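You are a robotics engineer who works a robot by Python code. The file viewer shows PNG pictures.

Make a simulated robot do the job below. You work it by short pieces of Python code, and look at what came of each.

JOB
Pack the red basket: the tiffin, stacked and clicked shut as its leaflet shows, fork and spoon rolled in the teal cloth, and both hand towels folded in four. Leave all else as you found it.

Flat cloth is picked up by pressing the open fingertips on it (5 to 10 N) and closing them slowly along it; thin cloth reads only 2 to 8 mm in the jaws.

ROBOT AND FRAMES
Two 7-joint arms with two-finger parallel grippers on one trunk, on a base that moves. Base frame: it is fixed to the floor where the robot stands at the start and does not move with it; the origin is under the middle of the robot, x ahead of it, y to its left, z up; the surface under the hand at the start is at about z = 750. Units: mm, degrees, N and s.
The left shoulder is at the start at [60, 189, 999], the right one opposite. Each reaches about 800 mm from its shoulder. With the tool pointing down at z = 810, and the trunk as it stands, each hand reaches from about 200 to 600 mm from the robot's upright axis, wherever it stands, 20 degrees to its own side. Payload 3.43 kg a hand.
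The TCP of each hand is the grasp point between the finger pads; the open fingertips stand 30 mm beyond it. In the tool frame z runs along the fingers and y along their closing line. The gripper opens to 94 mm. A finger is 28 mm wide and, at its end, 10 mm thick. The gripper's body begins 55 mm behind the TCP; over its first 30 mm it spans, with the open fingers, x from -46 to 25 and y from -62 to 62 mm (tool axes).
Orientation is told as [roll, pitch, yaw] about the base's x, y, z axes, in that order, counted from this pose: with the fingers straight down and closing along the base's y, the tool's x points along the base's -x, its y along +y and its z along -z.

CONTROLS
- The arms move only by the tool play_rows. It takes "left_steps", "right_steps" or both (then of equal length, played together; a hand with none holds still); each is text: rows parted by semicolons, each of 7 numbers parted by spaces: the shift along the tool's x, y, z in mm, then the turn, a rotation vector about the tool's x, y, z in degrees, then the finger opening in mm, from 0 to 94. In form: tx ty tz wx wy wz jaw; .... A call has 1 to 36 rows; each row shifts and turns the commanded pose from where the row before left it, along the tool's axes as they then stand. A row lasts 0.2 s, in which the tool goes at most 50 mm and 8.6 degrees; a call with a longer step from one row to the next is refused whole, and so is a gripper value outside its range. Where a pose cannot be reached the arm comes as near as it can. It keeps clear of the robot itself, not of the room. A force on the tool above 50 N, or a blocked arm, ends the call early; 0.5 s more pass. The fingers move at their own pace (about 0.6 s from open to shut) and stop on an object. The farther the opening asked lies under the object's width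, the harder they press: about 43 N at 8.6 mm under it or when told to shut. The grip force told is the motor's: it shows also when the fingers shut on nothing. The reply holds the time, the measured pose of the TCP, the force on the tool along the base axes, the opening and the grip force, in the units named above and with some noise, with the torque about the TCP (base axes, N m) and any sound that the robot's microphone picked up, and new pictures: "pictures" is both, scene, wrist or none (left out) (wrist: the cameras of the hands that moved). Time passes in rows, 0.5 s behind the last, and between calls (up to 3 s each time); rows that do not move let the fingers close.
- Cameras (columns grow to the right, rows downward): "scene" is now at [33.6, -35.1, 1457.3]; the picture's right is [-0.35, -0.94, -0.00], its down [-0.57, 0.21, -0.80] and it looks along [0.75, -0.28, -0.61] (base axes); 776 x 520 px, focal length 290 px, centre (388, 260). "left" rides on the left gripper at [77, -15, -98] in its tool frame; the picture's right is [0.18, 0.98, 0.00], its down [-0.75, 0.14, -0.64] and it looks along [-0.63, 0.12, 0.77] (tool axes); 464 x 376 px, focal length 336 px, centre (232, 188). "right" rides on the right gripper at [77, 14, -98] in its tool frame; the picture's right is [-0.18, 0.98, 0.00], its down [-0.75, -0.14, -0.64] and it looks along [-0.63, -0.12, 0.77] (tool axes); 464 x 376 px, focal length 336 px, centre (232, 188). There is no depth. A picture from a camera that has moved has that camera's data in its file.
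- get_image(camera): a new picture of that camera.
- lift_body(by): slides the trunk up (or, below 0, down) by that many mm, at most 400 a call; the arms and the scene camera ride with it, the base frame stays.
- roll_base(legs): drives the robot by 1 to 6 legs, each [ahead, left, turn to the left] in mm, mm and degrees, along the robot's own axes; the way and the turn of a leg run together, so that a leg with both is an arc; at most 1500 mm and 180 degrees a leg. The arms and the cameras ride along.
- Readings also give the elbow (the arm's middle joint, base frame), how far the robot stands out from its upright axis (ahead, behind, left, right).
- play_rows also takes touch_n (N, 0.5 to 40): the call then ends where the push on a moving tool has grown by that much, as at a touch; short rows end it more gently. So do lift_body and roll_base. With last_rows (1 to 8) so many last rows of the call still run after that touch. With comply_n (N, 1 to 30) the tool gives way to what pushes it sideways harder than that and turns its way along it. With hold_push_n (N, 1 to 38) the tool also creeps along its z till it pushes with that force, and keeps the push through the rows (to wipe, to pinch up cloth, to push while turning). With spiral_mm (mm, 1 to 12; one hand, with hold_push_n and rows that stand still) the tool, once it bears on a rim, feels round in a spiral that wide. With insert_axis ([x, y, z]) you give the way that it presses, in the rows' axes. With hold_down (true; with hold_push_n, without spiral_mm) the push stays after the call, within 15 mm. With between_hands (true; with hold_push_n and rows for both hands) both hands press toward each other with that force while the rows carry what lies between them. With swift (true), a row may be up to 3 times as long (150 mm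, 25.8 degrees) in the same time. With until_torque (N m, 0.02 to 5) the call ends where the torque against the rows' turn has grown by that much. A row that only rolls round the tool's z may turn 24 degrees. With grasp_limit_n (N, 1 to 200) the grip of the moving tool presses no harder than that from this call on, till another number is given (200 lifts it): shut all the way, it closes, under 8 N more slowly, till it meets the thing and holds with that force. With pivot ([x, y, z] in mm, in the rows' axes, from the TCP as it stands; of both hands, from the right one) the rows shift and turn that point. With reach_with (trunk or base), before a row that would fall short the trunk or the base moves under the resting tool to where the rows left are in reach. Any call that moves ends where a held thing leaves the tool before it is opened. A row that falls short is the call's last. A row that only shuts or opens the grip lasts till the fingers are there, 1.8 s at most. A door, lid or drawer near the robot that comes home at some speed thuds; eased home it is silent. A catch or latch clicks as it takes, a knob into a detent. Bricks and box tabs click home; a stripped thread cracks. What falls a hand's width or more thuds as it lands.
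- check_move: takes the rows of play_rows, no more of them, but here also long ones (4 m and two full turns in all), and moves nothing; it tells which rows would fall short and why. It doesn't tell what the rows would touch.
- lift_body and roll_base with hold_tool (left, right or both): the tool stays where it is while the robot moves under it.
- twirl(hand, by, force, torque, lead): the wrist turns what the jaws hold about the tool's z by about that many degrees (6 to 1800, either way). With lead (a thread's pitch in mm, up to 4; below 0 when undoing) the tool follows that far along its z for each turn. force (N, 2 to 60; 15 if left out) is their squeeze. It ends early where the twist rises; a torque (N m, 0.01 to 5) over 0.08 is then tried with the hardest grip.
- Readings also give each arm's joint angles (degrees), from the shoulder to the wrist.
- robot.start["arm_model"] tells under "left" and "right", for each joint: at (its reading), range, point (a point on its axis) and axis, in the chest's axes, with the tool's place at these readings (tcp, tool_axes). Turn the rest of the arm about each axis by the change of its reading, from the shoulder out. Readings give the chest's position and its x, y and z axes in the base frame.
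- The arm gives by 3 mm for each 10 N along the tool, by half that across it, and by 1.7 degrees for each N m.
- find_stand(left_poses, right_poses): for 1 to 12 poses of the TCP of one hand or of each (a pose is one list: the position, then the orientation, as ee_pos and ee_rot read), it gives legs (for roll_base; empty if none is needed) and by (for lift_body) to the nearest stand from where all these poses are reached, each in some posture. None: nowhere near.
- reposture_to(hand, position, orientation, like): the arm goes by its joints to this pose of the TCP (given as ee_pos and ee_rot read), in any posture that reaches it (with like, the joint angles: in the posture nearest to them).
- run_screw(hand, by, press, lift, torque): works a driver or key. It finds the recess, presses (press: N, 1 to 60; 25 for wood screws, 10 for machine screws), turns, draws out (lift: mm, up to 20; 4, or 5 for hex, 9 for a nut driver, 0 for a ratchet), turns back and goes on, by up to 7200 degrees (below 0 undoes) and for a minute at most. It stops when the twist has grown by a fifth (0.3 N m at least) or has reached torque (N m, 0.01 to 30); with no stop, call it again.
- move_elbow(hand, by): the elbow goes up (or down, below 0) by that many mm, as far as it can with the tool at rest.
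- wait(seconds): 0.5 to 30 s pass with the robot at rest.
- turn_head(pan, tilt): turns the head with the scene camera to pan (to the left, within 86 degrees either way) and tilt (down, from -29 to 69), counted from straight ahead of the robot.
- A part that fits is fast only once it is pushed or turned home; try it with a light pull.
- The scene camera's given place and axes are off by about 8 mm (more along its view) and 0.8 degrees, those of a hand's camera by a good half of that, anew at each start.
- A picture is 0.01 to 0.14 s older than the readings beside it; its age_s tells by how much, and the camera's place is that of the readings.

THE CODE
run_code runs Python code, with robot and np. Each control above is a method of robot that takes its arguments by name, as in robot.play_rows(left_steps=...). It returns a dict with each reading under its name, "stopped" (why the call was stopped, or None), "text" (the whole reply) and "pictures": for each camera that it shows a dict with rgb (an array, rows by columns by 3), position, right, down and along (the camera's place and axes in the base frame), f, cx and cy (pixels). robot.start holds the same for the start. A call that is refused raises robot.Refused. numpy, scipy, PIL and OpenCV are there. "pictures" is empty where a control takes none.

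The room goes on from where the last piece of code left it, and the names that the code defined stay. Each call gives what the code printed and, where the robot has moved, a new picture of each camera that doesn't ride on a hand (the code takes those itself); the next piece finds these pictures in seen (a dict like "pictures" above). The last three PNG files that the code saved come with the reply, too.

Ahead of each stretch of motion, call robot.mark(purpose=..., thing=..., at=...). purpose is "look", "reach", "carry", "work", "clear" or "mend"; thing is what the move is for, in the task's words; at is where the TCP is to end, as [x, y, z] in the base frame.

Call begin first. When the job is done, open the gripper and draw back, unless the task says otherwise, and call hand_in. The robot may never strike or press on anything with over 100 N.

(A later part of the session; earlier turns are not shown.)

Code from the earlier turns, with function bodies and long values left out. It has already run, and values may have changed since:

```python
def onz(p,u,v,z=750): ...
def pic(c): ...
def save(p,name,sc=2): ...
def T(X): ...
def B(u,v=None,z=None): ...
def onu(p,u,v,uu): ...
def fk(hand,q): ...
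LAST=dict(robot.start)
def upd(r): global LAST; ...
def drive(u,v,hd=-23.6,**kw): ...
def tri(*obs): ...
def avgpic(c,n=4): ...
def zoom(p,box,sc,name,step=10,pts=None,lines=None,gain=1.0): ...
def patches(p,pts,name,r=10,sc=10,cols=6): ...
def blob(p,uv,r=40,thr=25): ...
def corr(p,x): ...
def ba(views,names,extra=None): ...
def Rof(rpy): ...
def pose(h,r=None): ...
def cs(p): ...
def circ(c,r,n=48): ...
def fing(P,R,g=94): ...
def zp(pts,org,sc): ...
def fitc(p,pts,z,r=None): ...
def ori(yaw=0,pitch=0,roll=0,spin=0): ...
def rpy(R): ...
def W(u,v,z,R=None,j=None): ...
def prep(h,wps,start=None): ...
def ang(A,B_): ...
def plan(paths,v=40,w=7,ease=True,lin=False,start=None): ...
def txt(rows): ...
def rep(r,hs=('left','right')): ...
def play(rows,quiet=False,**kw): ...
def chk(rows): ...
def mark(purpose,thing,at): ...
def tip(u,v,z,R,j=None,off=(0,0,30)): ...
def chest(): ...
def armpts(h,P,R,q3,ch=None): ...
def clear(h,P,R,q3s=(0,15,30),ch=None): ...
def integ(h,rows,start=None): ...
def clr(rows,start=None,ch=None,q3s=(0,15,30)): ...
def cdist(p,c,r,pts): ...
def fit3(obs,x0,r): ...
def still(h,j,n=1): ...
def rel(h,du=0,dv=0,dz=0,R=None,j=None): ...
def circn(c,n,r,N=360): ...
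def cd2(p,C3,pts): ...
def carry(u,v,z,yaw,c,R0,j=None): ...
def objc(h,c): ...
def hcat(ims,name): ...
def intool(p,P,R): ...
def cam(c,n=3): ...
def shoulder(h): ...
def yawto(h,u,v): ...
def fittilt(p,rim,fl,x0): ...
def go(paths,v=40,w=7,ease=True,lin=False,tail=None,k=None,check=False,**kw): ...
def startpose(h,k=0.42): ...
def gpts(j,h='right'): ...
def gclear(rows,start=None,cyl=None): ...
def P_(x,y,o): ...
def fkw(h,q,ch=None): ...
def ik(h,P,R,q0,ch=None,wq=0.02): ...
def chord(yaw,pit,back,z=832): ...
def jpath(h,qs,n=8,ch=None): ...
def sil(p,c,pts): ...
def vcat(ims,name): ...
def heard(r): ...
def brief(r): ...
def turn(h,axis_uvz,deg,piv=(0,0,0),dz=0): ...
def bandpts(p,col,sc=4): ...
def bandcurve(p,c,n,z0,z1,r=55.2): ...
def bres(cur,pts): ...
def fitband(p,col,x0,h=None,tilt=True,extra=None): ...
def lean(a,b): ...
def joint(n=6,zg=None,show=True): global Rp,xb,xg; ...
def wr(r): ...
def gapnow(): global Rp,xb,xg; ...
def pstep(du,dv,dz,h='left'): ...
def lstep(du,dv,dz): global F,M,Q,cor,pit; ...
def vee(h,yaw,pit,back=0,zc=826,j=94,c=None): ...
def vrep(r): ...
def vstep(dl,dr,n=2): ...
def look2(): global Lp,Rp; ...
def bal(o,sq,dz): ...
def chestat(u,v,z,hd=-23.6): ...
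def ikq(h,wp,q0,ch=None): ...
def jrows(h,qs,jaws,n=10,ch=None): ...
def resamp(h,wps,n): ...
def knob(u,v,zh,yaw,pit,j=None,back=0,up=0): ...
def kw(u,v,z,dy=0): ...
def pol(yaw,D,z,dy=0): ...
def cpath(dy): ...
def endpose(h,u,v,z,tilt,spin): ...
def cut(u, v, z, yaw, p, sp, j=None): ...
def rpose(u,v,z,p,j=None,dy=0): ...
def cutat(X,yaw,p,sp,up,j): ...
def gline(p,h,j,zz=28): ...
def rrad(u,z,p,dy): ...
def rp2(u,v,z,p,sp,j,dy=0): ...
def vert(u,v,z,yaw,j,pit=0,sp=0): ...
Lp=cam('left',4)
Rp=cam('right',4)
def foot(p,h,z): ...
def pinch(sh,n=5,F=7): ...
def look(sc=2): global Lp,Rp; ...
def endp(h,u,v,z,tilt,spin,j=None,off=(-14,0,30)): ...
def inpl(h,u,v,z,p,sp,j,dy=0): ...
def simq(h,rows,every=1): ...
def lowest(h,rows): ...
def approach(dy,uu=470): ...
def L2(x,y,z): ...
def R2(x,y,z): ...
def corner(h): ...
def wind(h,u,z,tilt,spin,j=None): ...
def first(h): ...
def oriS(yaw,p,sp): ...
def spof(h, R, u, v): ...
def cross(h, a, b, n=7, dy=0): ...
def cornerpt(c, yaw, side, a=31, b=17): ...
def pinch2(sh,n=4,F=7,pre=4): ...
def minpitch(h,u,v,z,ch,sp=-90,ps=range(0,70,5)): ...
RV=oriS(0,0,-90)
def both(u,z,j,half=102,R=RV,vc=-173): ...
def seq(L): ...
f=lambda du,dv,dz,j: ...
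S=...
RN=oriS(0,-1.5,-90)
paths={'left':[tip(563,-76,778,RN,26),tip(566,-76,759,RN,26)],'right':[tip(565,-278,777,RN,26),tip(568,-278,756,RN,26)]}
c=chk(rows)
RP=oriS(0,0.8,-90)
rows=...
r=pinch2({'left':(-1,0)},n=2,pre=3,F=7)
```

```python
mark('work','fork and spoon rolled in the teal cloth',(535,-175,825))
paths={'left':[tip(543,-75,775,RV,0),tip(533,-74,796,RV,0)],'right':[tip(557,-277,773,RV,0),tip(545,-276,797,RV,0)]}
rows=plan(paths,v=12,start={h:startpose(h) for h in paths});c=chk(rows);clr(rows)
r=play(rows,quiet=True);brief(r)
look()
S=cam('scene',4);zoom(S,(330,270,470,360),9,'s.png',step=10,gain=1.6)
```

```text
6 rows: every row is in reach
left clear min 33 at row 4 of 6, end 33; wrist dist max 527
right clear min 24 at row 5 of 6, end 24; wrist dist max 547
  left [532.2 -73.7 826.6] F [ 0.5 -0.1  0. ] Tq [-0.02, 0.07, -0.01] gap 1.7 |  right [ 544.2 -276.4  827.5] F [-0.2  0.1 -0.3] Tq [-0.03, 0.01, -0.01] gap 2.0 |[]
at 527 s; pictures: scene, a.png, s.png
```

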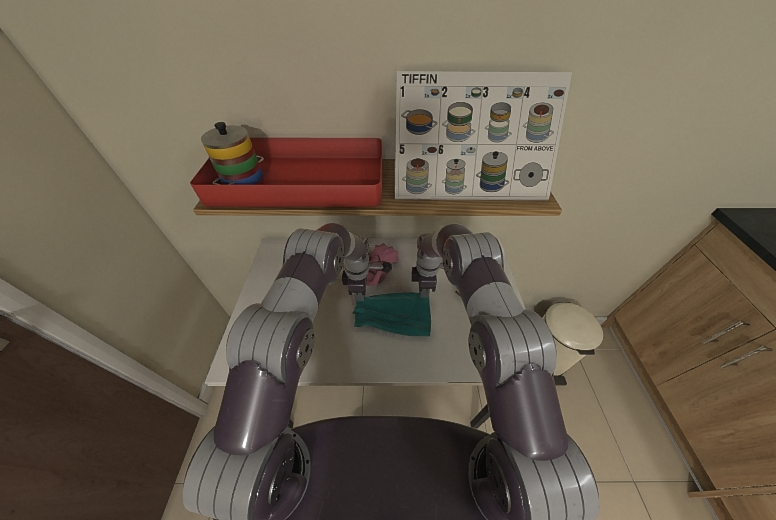

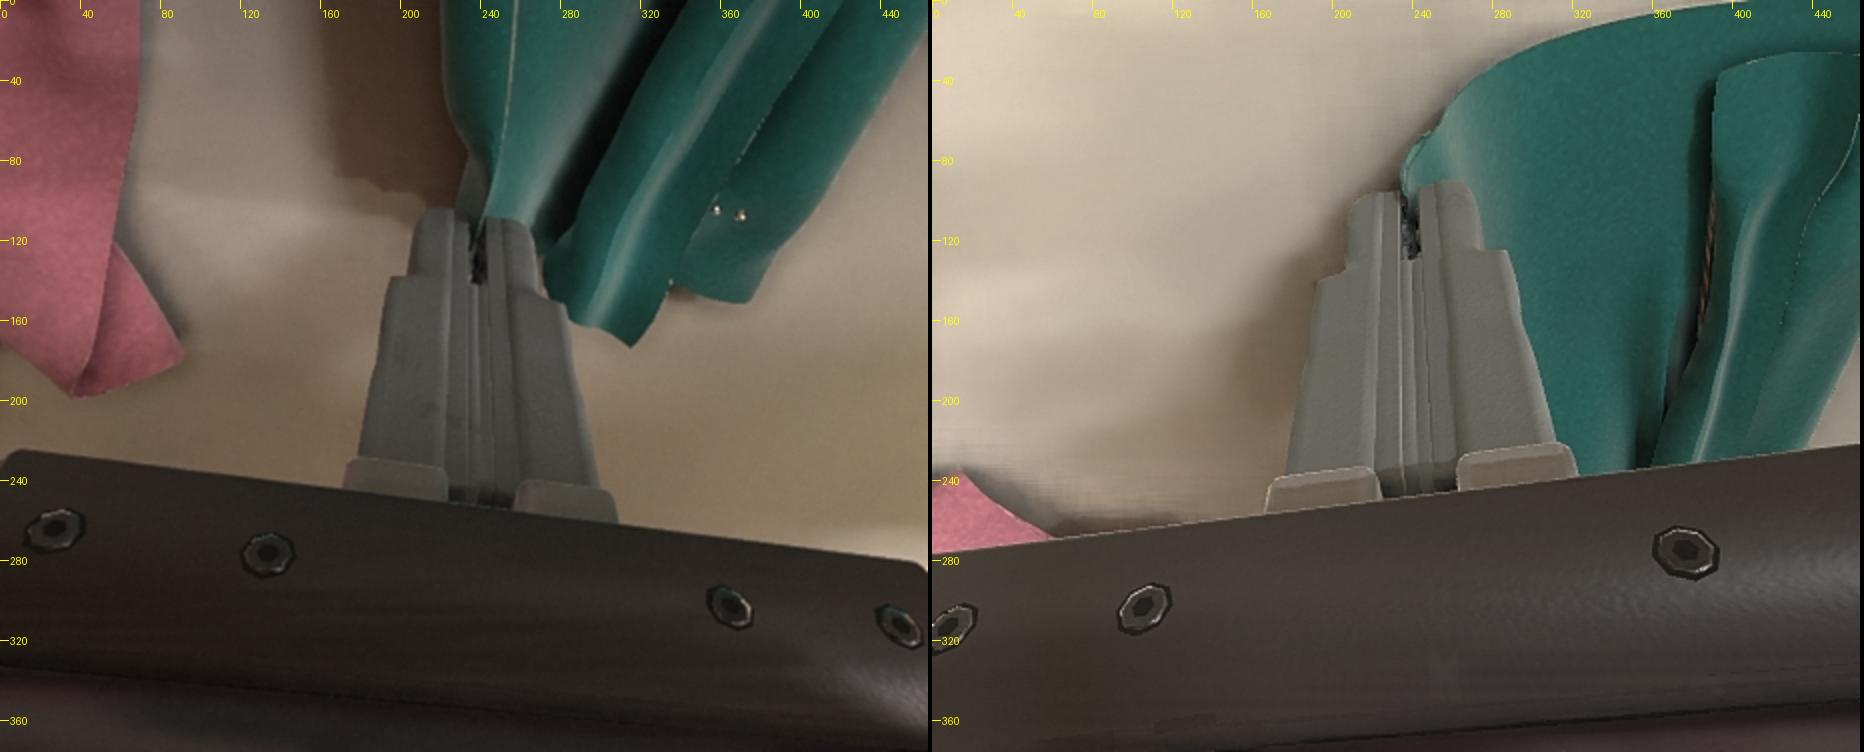

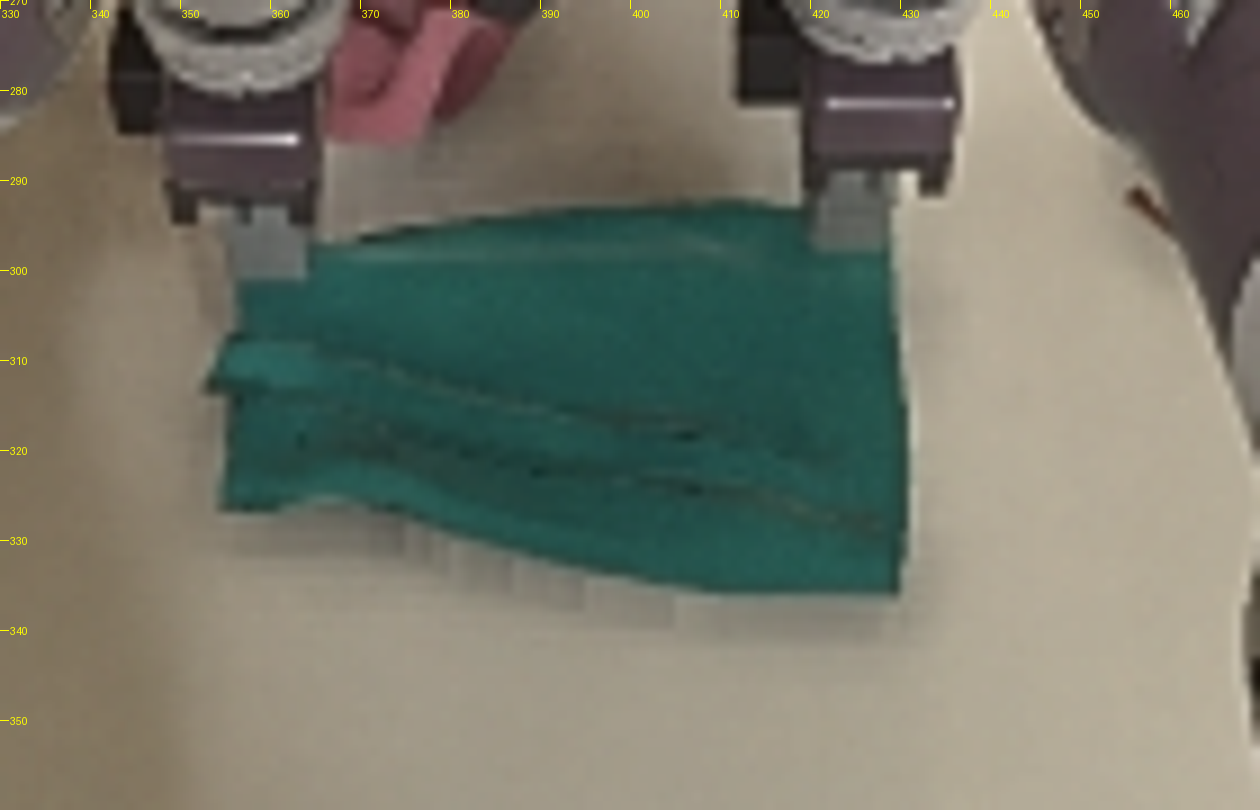

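```python
mark('work','fork and spoon rolled in the teal cloth',(400,-162,795))
RQ=lambda y:oriS(y,0,-90)
paths={'left':[tip(508,-73,818,RQ(-2),0),tip(480,-71,824,RQ(-7),0),tip(450,-68,806,RQ(-14),0),tip(436,-66,783,RQ(-18),0),tip(432,-66,770,RQ(-19),0)],
       'right':[tip(508,-274,842,RQ(-2),0),tip(455,-268,858,RQ(-7),0),tip(398,-261,830,RQ(-14),0),tip(368,-257,788,RQ(-18),0),tip(361,-256,762,RQ(-19),0)]}
for a,b in zip(*paths.values()): print(round(np.linalg.norm(a[0]-b[0])),end=' ')
rows=plan(paths,v=[20,20,20,18,12]);c=chk(rows);clr(rows)
if 'every row' in c['text']:
    r=play(rows,quiet=True);brief(r)
    look()
    S=cam('scene',4);zoom(S,(330,285,470,375),9,'s.png',step=10,gain=1.6)
```

```text
202 201 201 203 203 15 rows: every row is in reach
left clear min 35 at row 0 of 15, end 134; wrist dist max 506
right clear min 23 at row 0 of 15, end 195; wrist dist max 515
  left [431.1 -65.6 800.1] F [ 0.5 -0.1  0.4] Tq [-0.02, 0.04, 0.04] gap 1.7 |  right [ 360.6 -255.2  792.5] F [-0.5  0.2  3.8] Tq [-0.03, -0.0, 0.02] gap 2.0 |[]
at 530 s; pictures: scene, a.png, s.png
```

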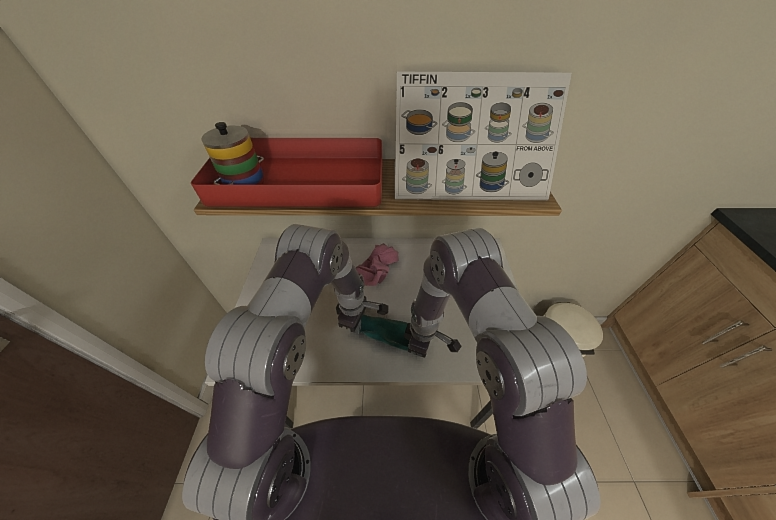

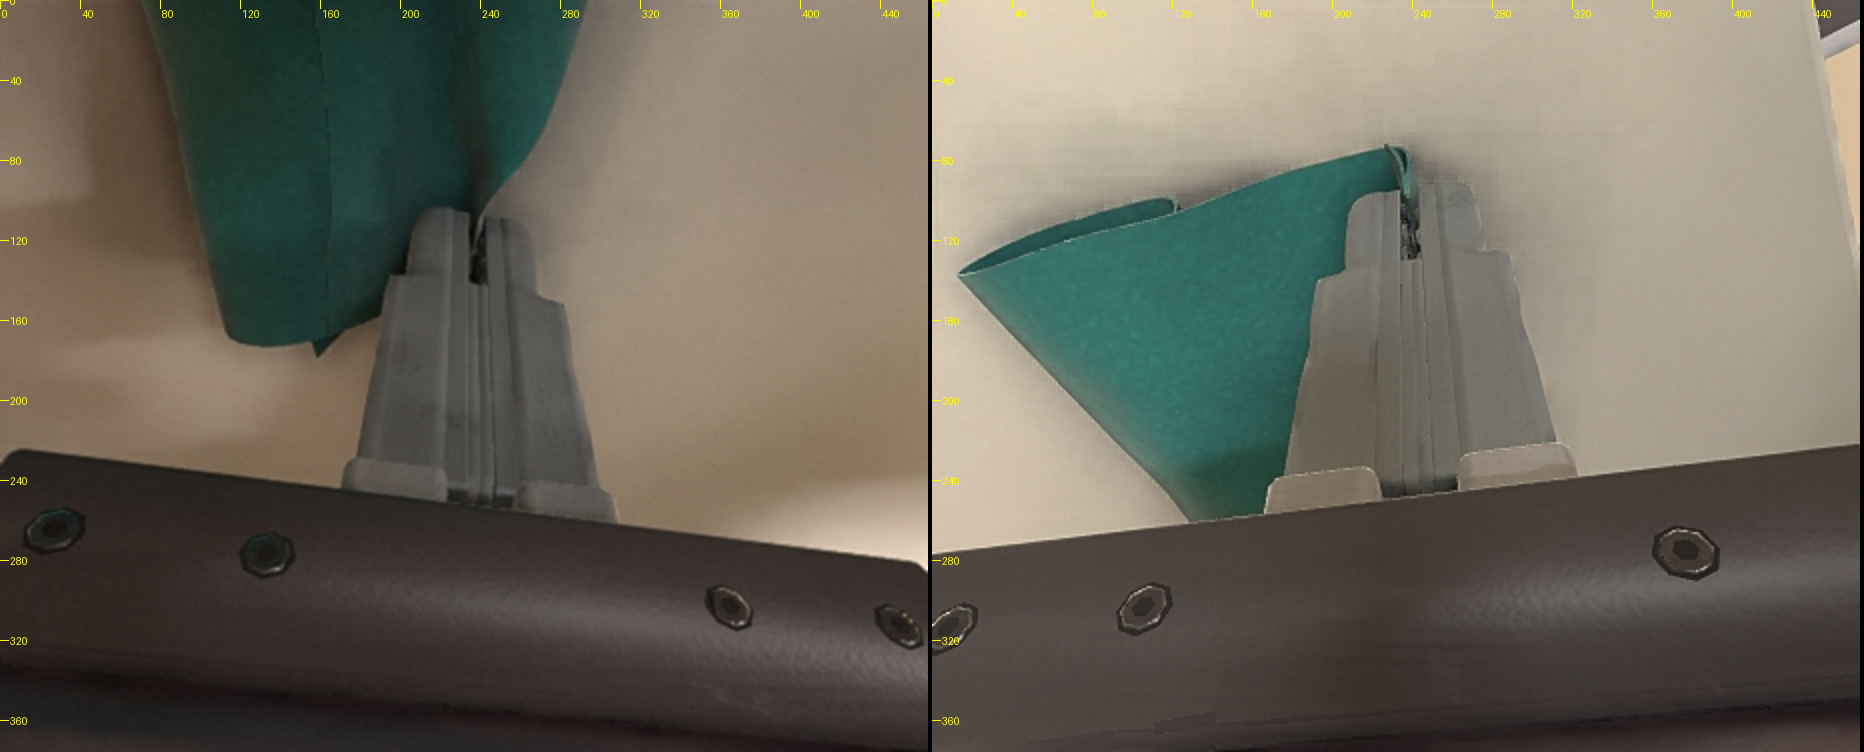

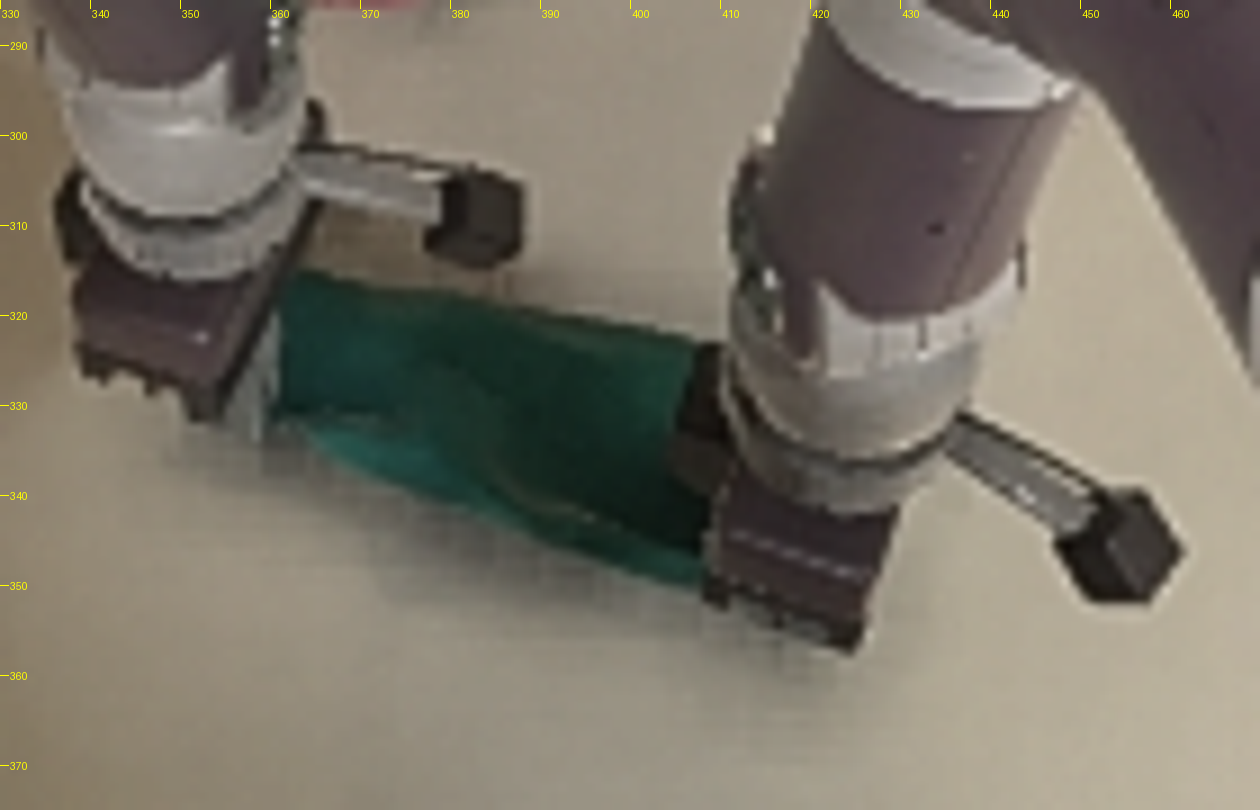

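```python
print('R',[T(onz(Rp,*p,756)) for p in[(122,102),(14,137),(128,260)]])
print('L',[T(onz(Lp,*p,772)) for p in[(113,165),(78,0),(163,160),(158,0),(293,0)]])
mark('clear','teal cloth',(390,-160,850))
paths={'left':[tip(428,-65,773,RQ(-19),18),tip(415,-62,785,RQ(-19),24),tip(420,-75,835,RQ(-16),40),tip(432,-80,850,RQ(-14),50)],
       'right':[tip(358,-254,766,RQ(-19),18),tip(346,-252,778,RQ(-19),24),tip(370,-275,828,RQ(-16),50),tip(388,-282,843,RQ(-14),70)]}
rows=plan(paths,v=[5,14,30,22])
for h in rows: rows[h]=[[0,0,-1,0,0,0,16]]+rows[h]
c=chk(rows)
if 'every row' in c['text']:
    r=play(rows,quiet=True);brief(r)
    look()
    S=cam('scene',6);zoom(S,(340,295,450,370),12,'s.png',step=10,gain=1.9)
```

```text
R [array([ 401.8, -285.5,  756. ]), array([ 455.7, -296.4,  756. ]), array([ 470.6, -202.5,  756. ])]
L [array([488.4, -57.3, 772. ]), array([ 475.1, -124.5,  772. ]), array([464.5, -56.9, 772. ]), array([ 448.6, -120.8,  772. ]), array([ 404.1, -114.8,  772. ])]
8 rows: every row is in reach
  left [432.8 -80.8 880.7] F [0.1 0.2 0.1] Tq [-0.04, 0.02, 0.02] gap 49.8 |  right [ 389.1 -283.1  872.7] F [-0.3  0.2  0. ] Tq [-0.03, -0.05, -0.01] gap 70.0 |[]
at 532 s; pictures: scene, a.png, s.png
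```

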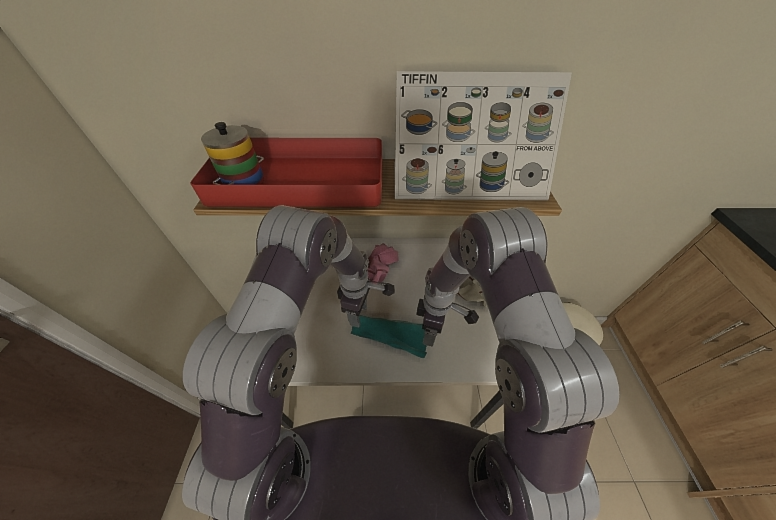

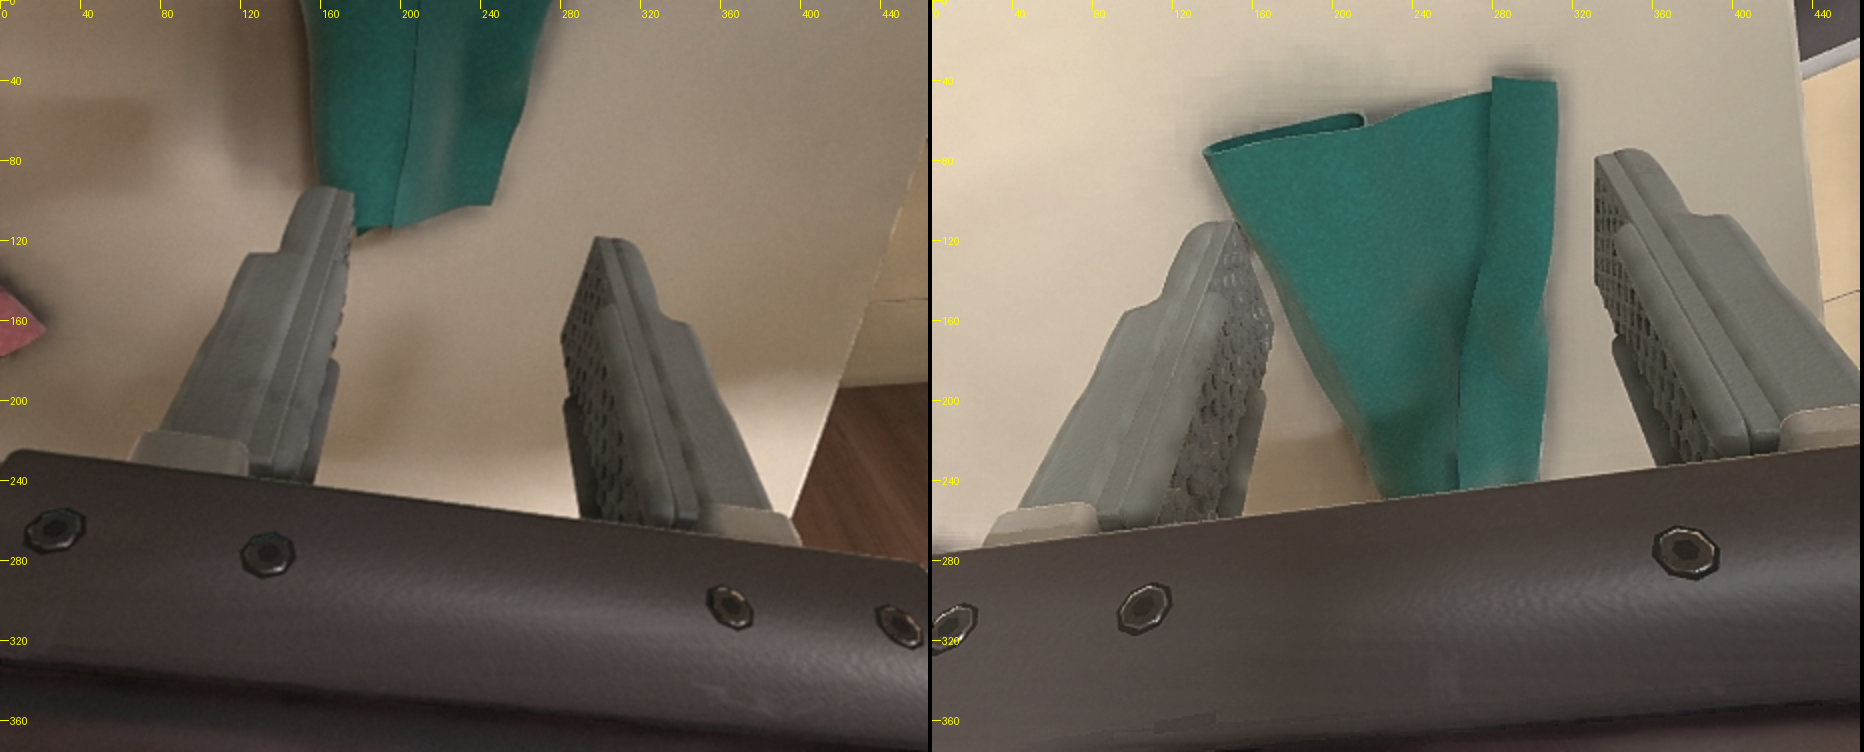

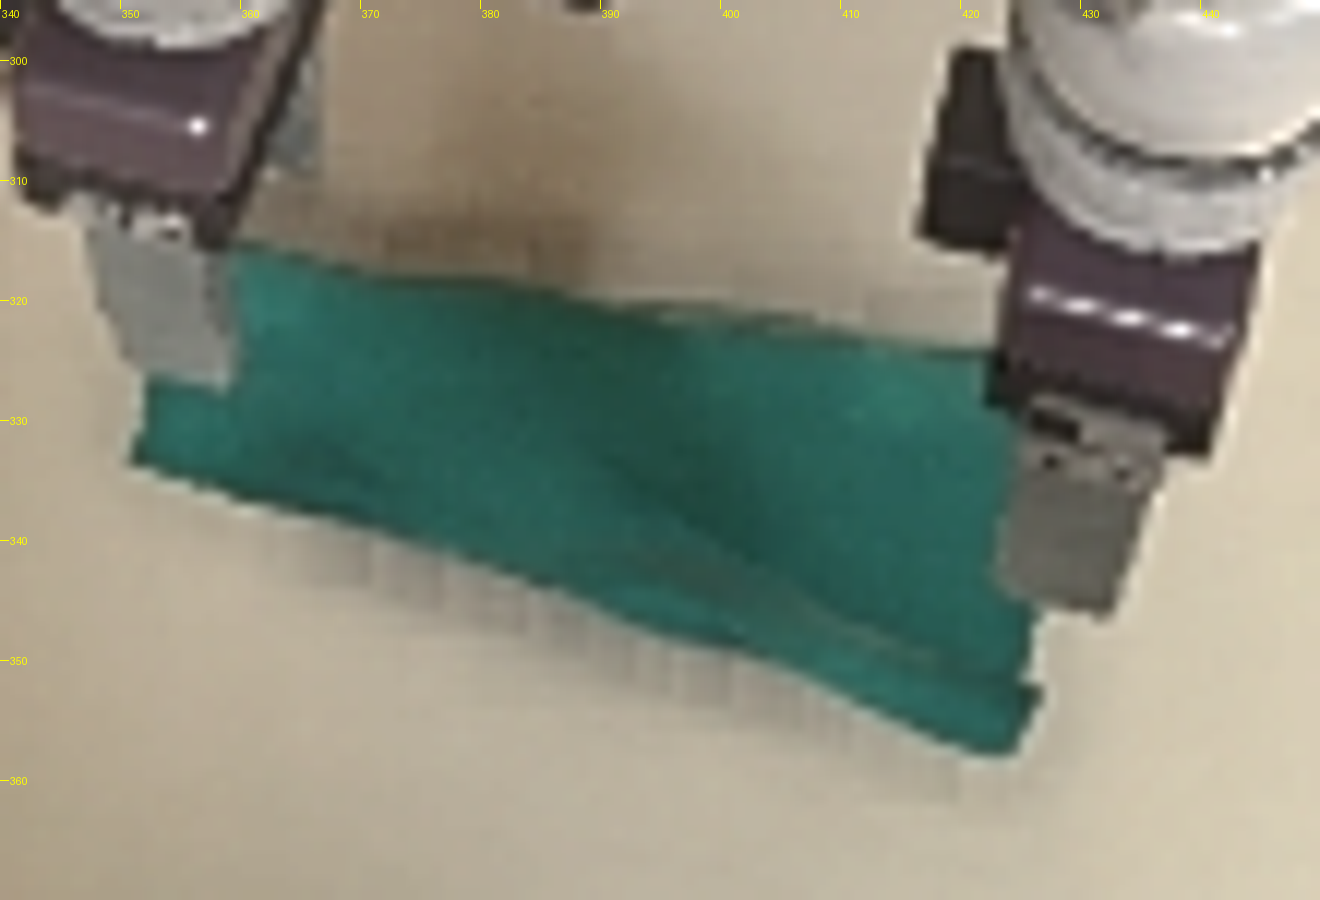

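```python
print('R',[T(onz(Rp,*p,z)) for p,z in[((136,76),756),((215,60),756),((312,41),756),((281,38),758),((228,250),762),((303,235),758),((263,240),765)]])
print('L',[T(onz(Lp,*p,z)) for p,z in[((151,0),768),((158,90),768),((245,102),760),((272,0),760),((197,113),775),((209,0),772)]])
print('S far',[T(onz(S,*p,765)) for p in[(362,315.5),(380,318),(393,320.5),(420,324)]],'near',[T(onz(S,*p,756)) for p in[(351,333.5),(370,339),(393,347),(423,358)]])
def minpitch2(h,u,v,z,ch,yaw=0,sp=-90,ps=range(0,80,5)):
    q0=LAST[h+'_joint angles']
    for p in ps:
        P,R,_=tip(u,v,z,oriS(yaw,p,sp))
        q,e=ik(h,P,R,q0,ch,0.005)
        if e<1: return p
    return -1
for cz in(1250,1320,1390):
    ch=chestat(50,-173,cz);print('chest',cz)
    for z in(1250,1180,1108):
        print('  z',z,[minpitch2('left',u,20,z,ch) for u in(520,600,660,720,780,830)])
    print('  table',[minpitch2('left',u,-50,755,ch) for u in(300,400,500,560)])
```

```text
R [array([ 455.1, -296.6,  756. ]), array([ 404.8, -284.6,  756. ]), array([ 347.1, -270.5,  756. ]), array([ 363.4, -280.5,  758. ]), array([ 472.1, -121.8,  762. ]), array([ 402.2, -107.9,  758. ]), array([ 435.8, -124.6,  765. ])]
L [array([ 476.3, -118.8,  768. ]), array([483.1, -66.3, 768. ]), array([426. , -50.7, 760. ]), array([ 408.3, -113.4,  760. ]), array([458.4, -51.9, 775. ]), array([ 443.7, -117.7,  772. ])]
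S far [array([479.3, -78.3, 765. ]), array([ 471.6, -137.1,  765. ]), array([ 463.5, -179.2,  765. ]), array([ 453.1, -265.1,  765. ])] near [array([419.5, -48.1, 756. ]), array([ 402.5, -108.8,  756. ]), array([ 378.1, -180.3,  756. ]), array([ 346. , -269.4,  756. ])]
chest 1250
  z 1250 [15, 20, 25, 30, 35, 45]
  z 1180 [5, 10, 15, 20, 30, 40]
  z 1108 [0, 5, 10, 15, 25, 35]
  table [0, 0, 0, 0]
chest 1320
  z 1250 [5, 10, 15, 20, 30, 40]
  z 1180 [0, 5, 10, 15, 25, 35]
  z 1108 [0, 0, 5, 15, 20, 35]
  table [0, 0, 0, 0]
chest 1390
  z 1250 [0, 5, 10, 15, 25, 35]
  z 1180 [0, 0, 5, 15, 20, 35]
  z 1108 [0, 0, 0, 10, 20, 35]
  table [0, 0, 0, 5]
at 532 s; pictures: none, as the robot has not moved
```

```python
mark('reach','fork and spoon rolled in the teal cloth',(446,-181,789))
RG=RQ(-9)
paths={'left':[tip(440,-130,835,RQ(-11),60),tip(446,-178,800,RG,64),tip(446,-181,775,RG,64),tip(446,-181,759,RG,64)],
       'right':[tip(385,-350,850,RQ(-10),60),tip(378,-425,852,RQ(-4),45),tip(375,-445,852,RQ(0),40),tip(375,-450,852,RQ(0),40)]}
rows=plan(paths,v=[34,34,20,10]);c=chk(rows)
if 'every row' in c['text']:
    r=play(rows,quiet=True);brief(r)
    look()
```

```text
9 rows: every row is in reach
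  left [ 445.  -181.1  789.3] F [ 0.4 -0.1  0.3] Tq [-0.02, 0.04, 0.02] gap 63.7 |  right [ 375.2 -450.1  882.2] F [-0.2 -0.1  0. ] Tq [0.0, -0.01, 0.0] gap 39.9 |[]
at 535 s; pictures: scene, a.png
```

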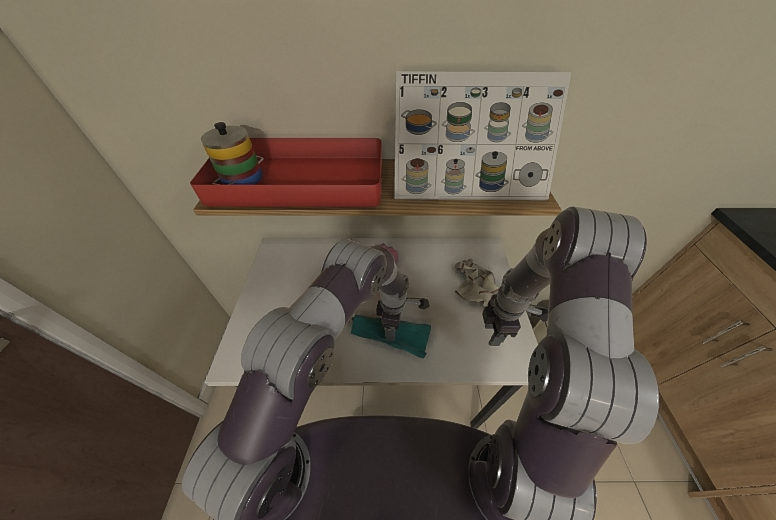

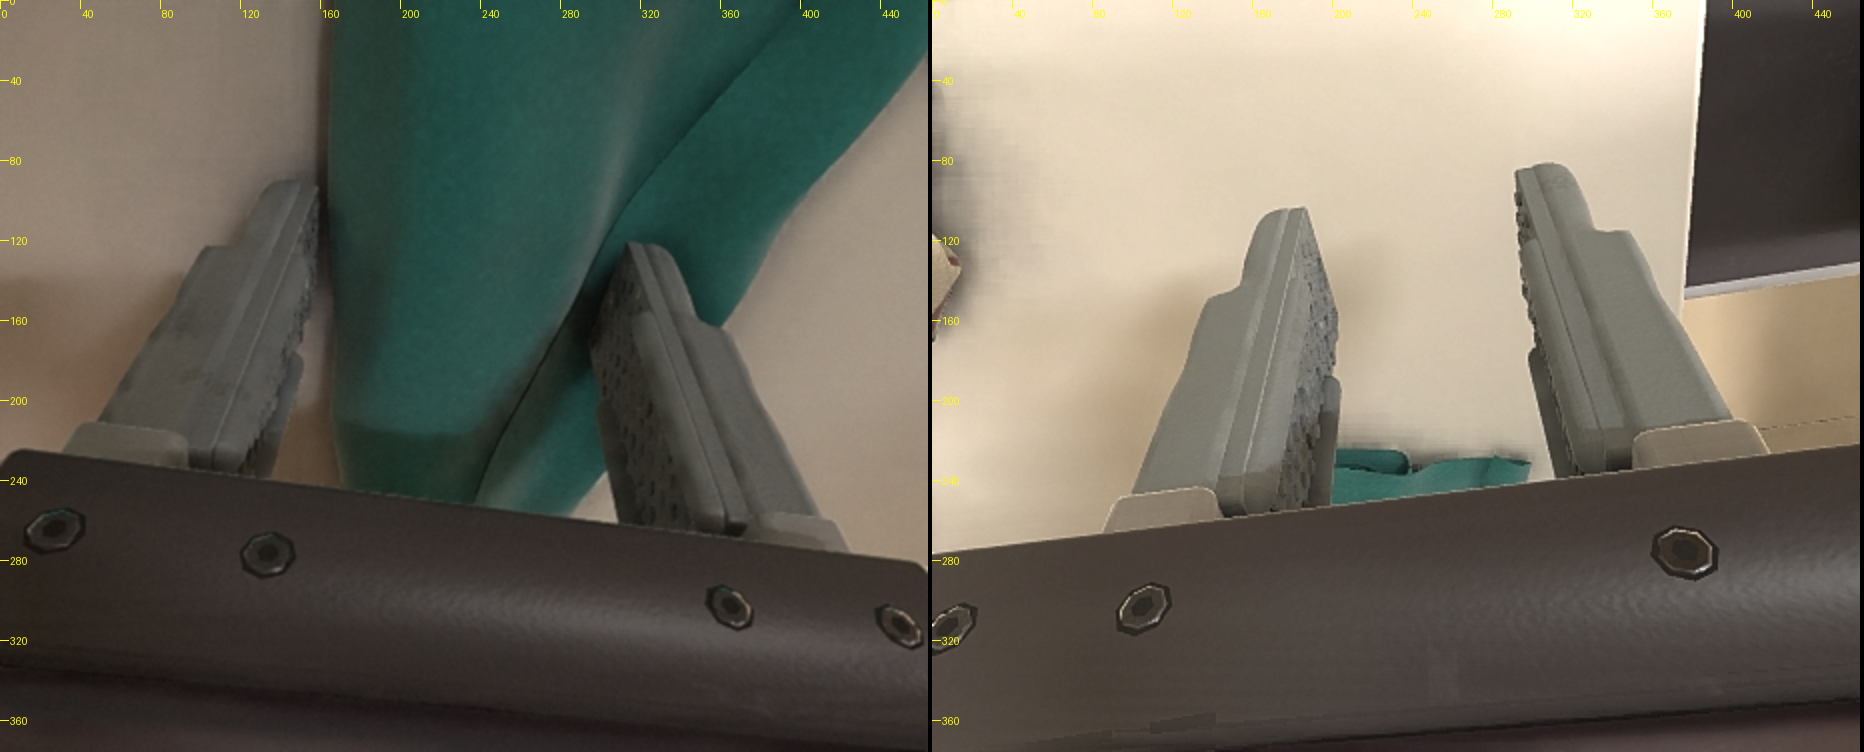

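```python
r=play({'left':[[0,0,1.6,0,0,0,58],[0,0,0,0,0,0,0]]},grasp_limit_n=20,quiet=True);brief(r);print(r['left_gripper_force'])
look()
S=cam('scene',4);zoom(S,(335,290,450,370),11,'s.png',step=10,gain=1.8)
```

```text
left [ 445.7 -181.8  789.1] F [0.2 0.1 2.9] Tq [-0.08, 0.04, 0.01] gap 18.2 |  right [ 375.2 -450.   882.2] F [-0.3 -0.  -0.1] Tq [-0.01, -0.04, -0.01] gap 39.9 |[] 
16.7
at 543 s; pictures: scene, a.png, s.png
```

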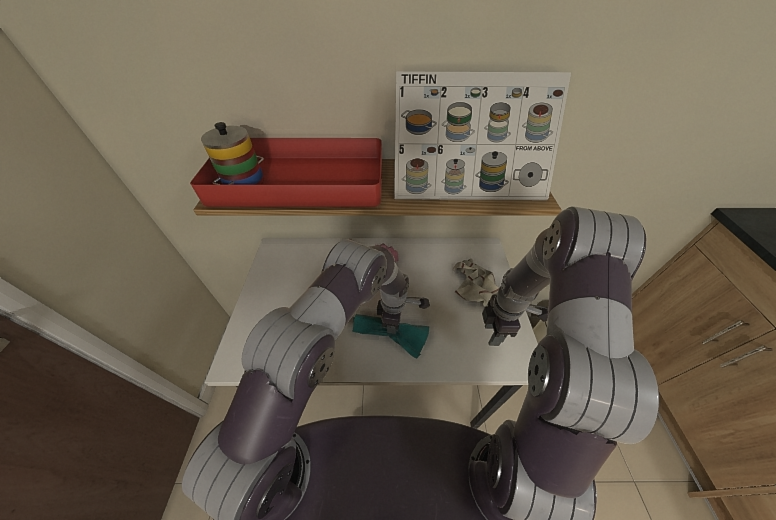

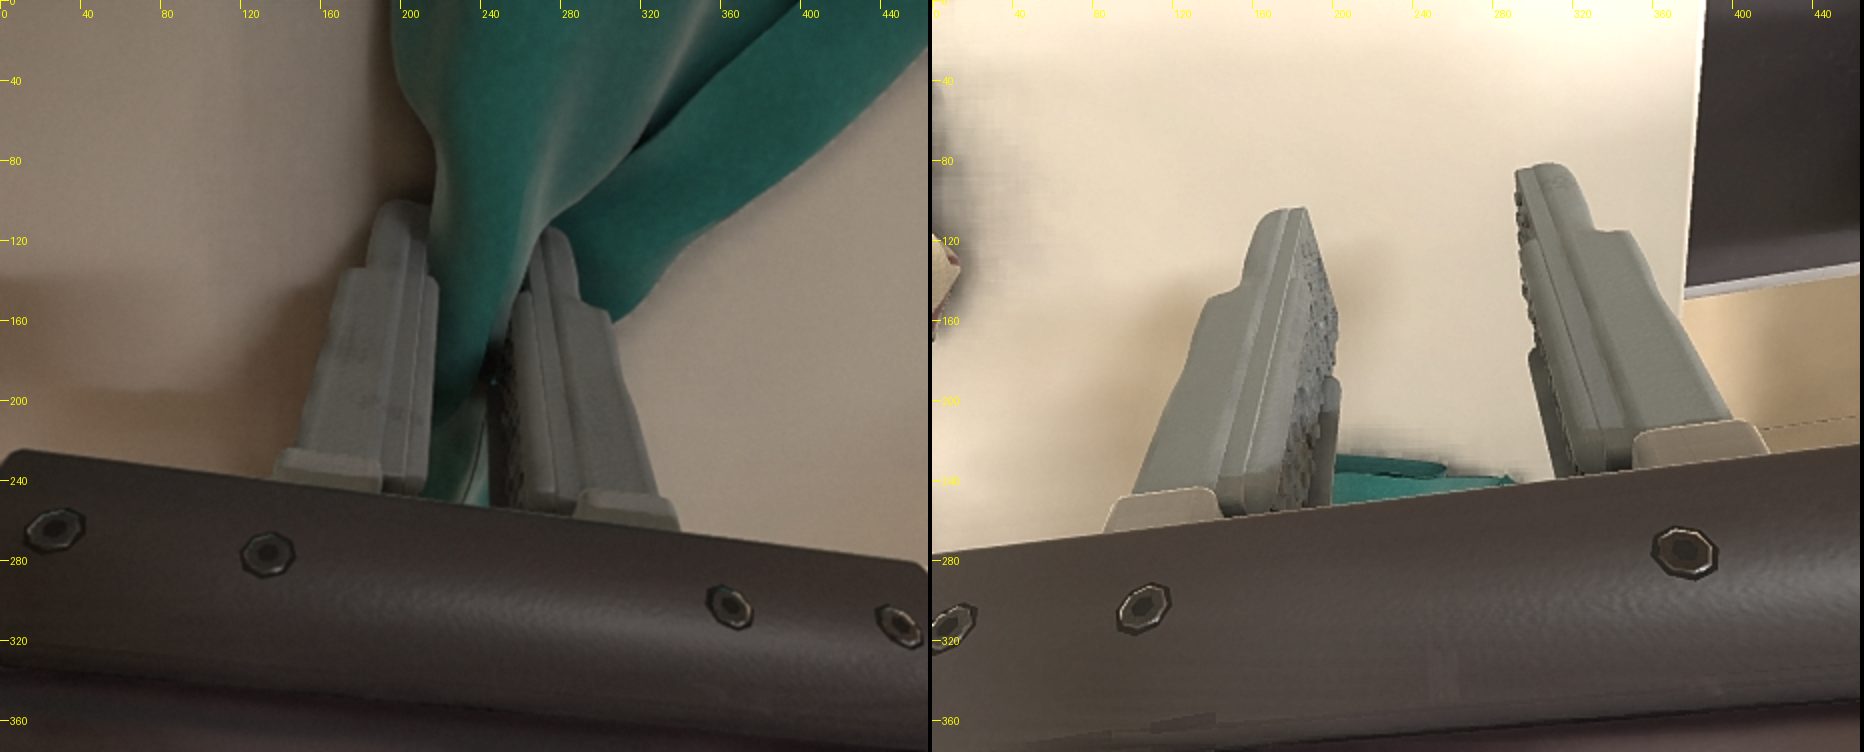

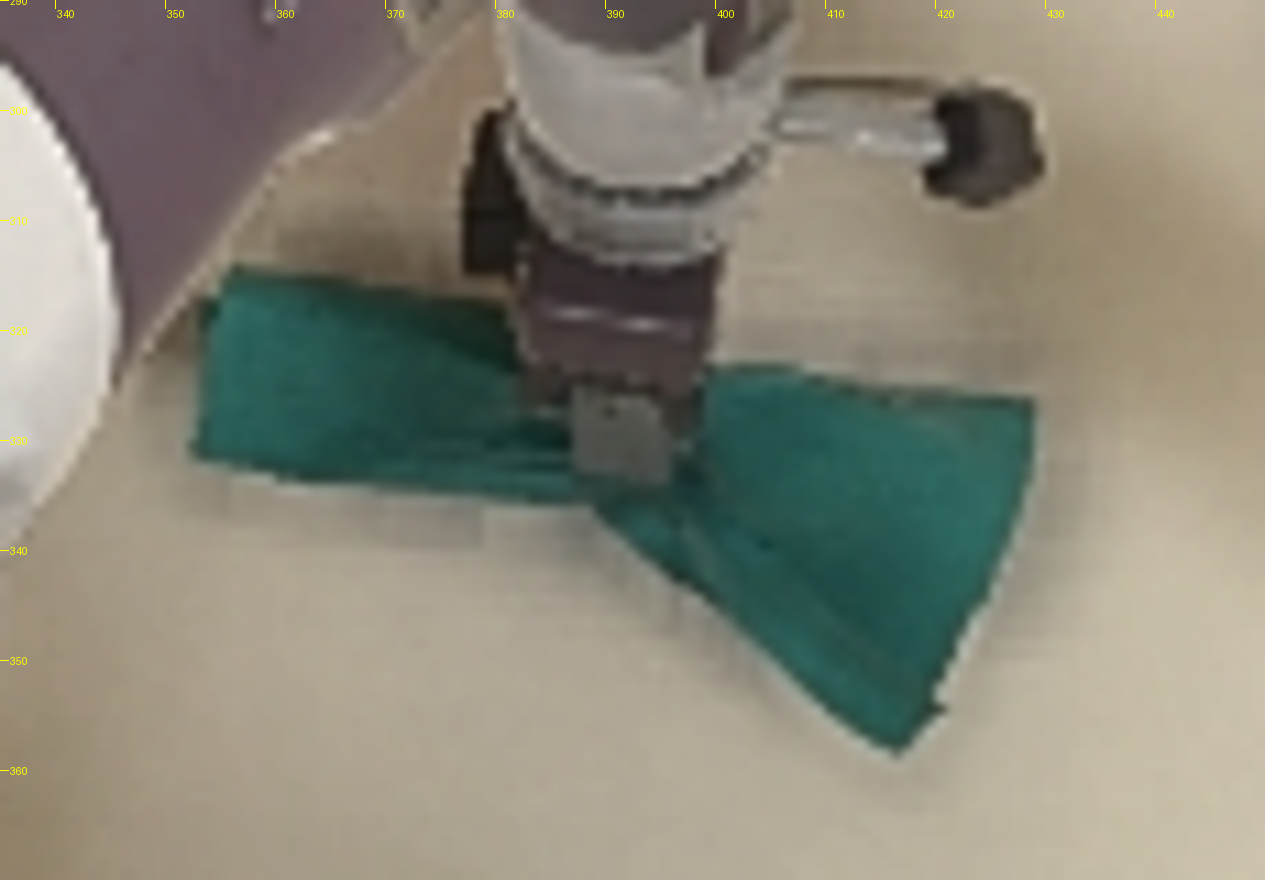

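```python
mark('carry','fork and spoon rolled in the teal cloth',(665,10,1140))
r=go({'left':[tip(446,-181,775,RG,0),tip(455,-170,830,oriS(-5,20,-90),0)]},v=[10,16],w=6,quiet=True);brief(r)
look()
S=cam('scene',4);zoom(S,(325,270,455,370),10,'s.png',step=10,gain=1.8)
```

```text
left [ 444.4 -168.6  856.4] F [-0.3 -1.1 -1.2] Tq [0.14, -0.02, 0.06] gap 11.9 |  right [ 375.5 -450.   882.2] F [-0.4  0.1  0. ] Tq [-0.02, -0.04, -0.01] gap 39.9 |[]
at 545 s; pictures: scene, a.png, s.png
```

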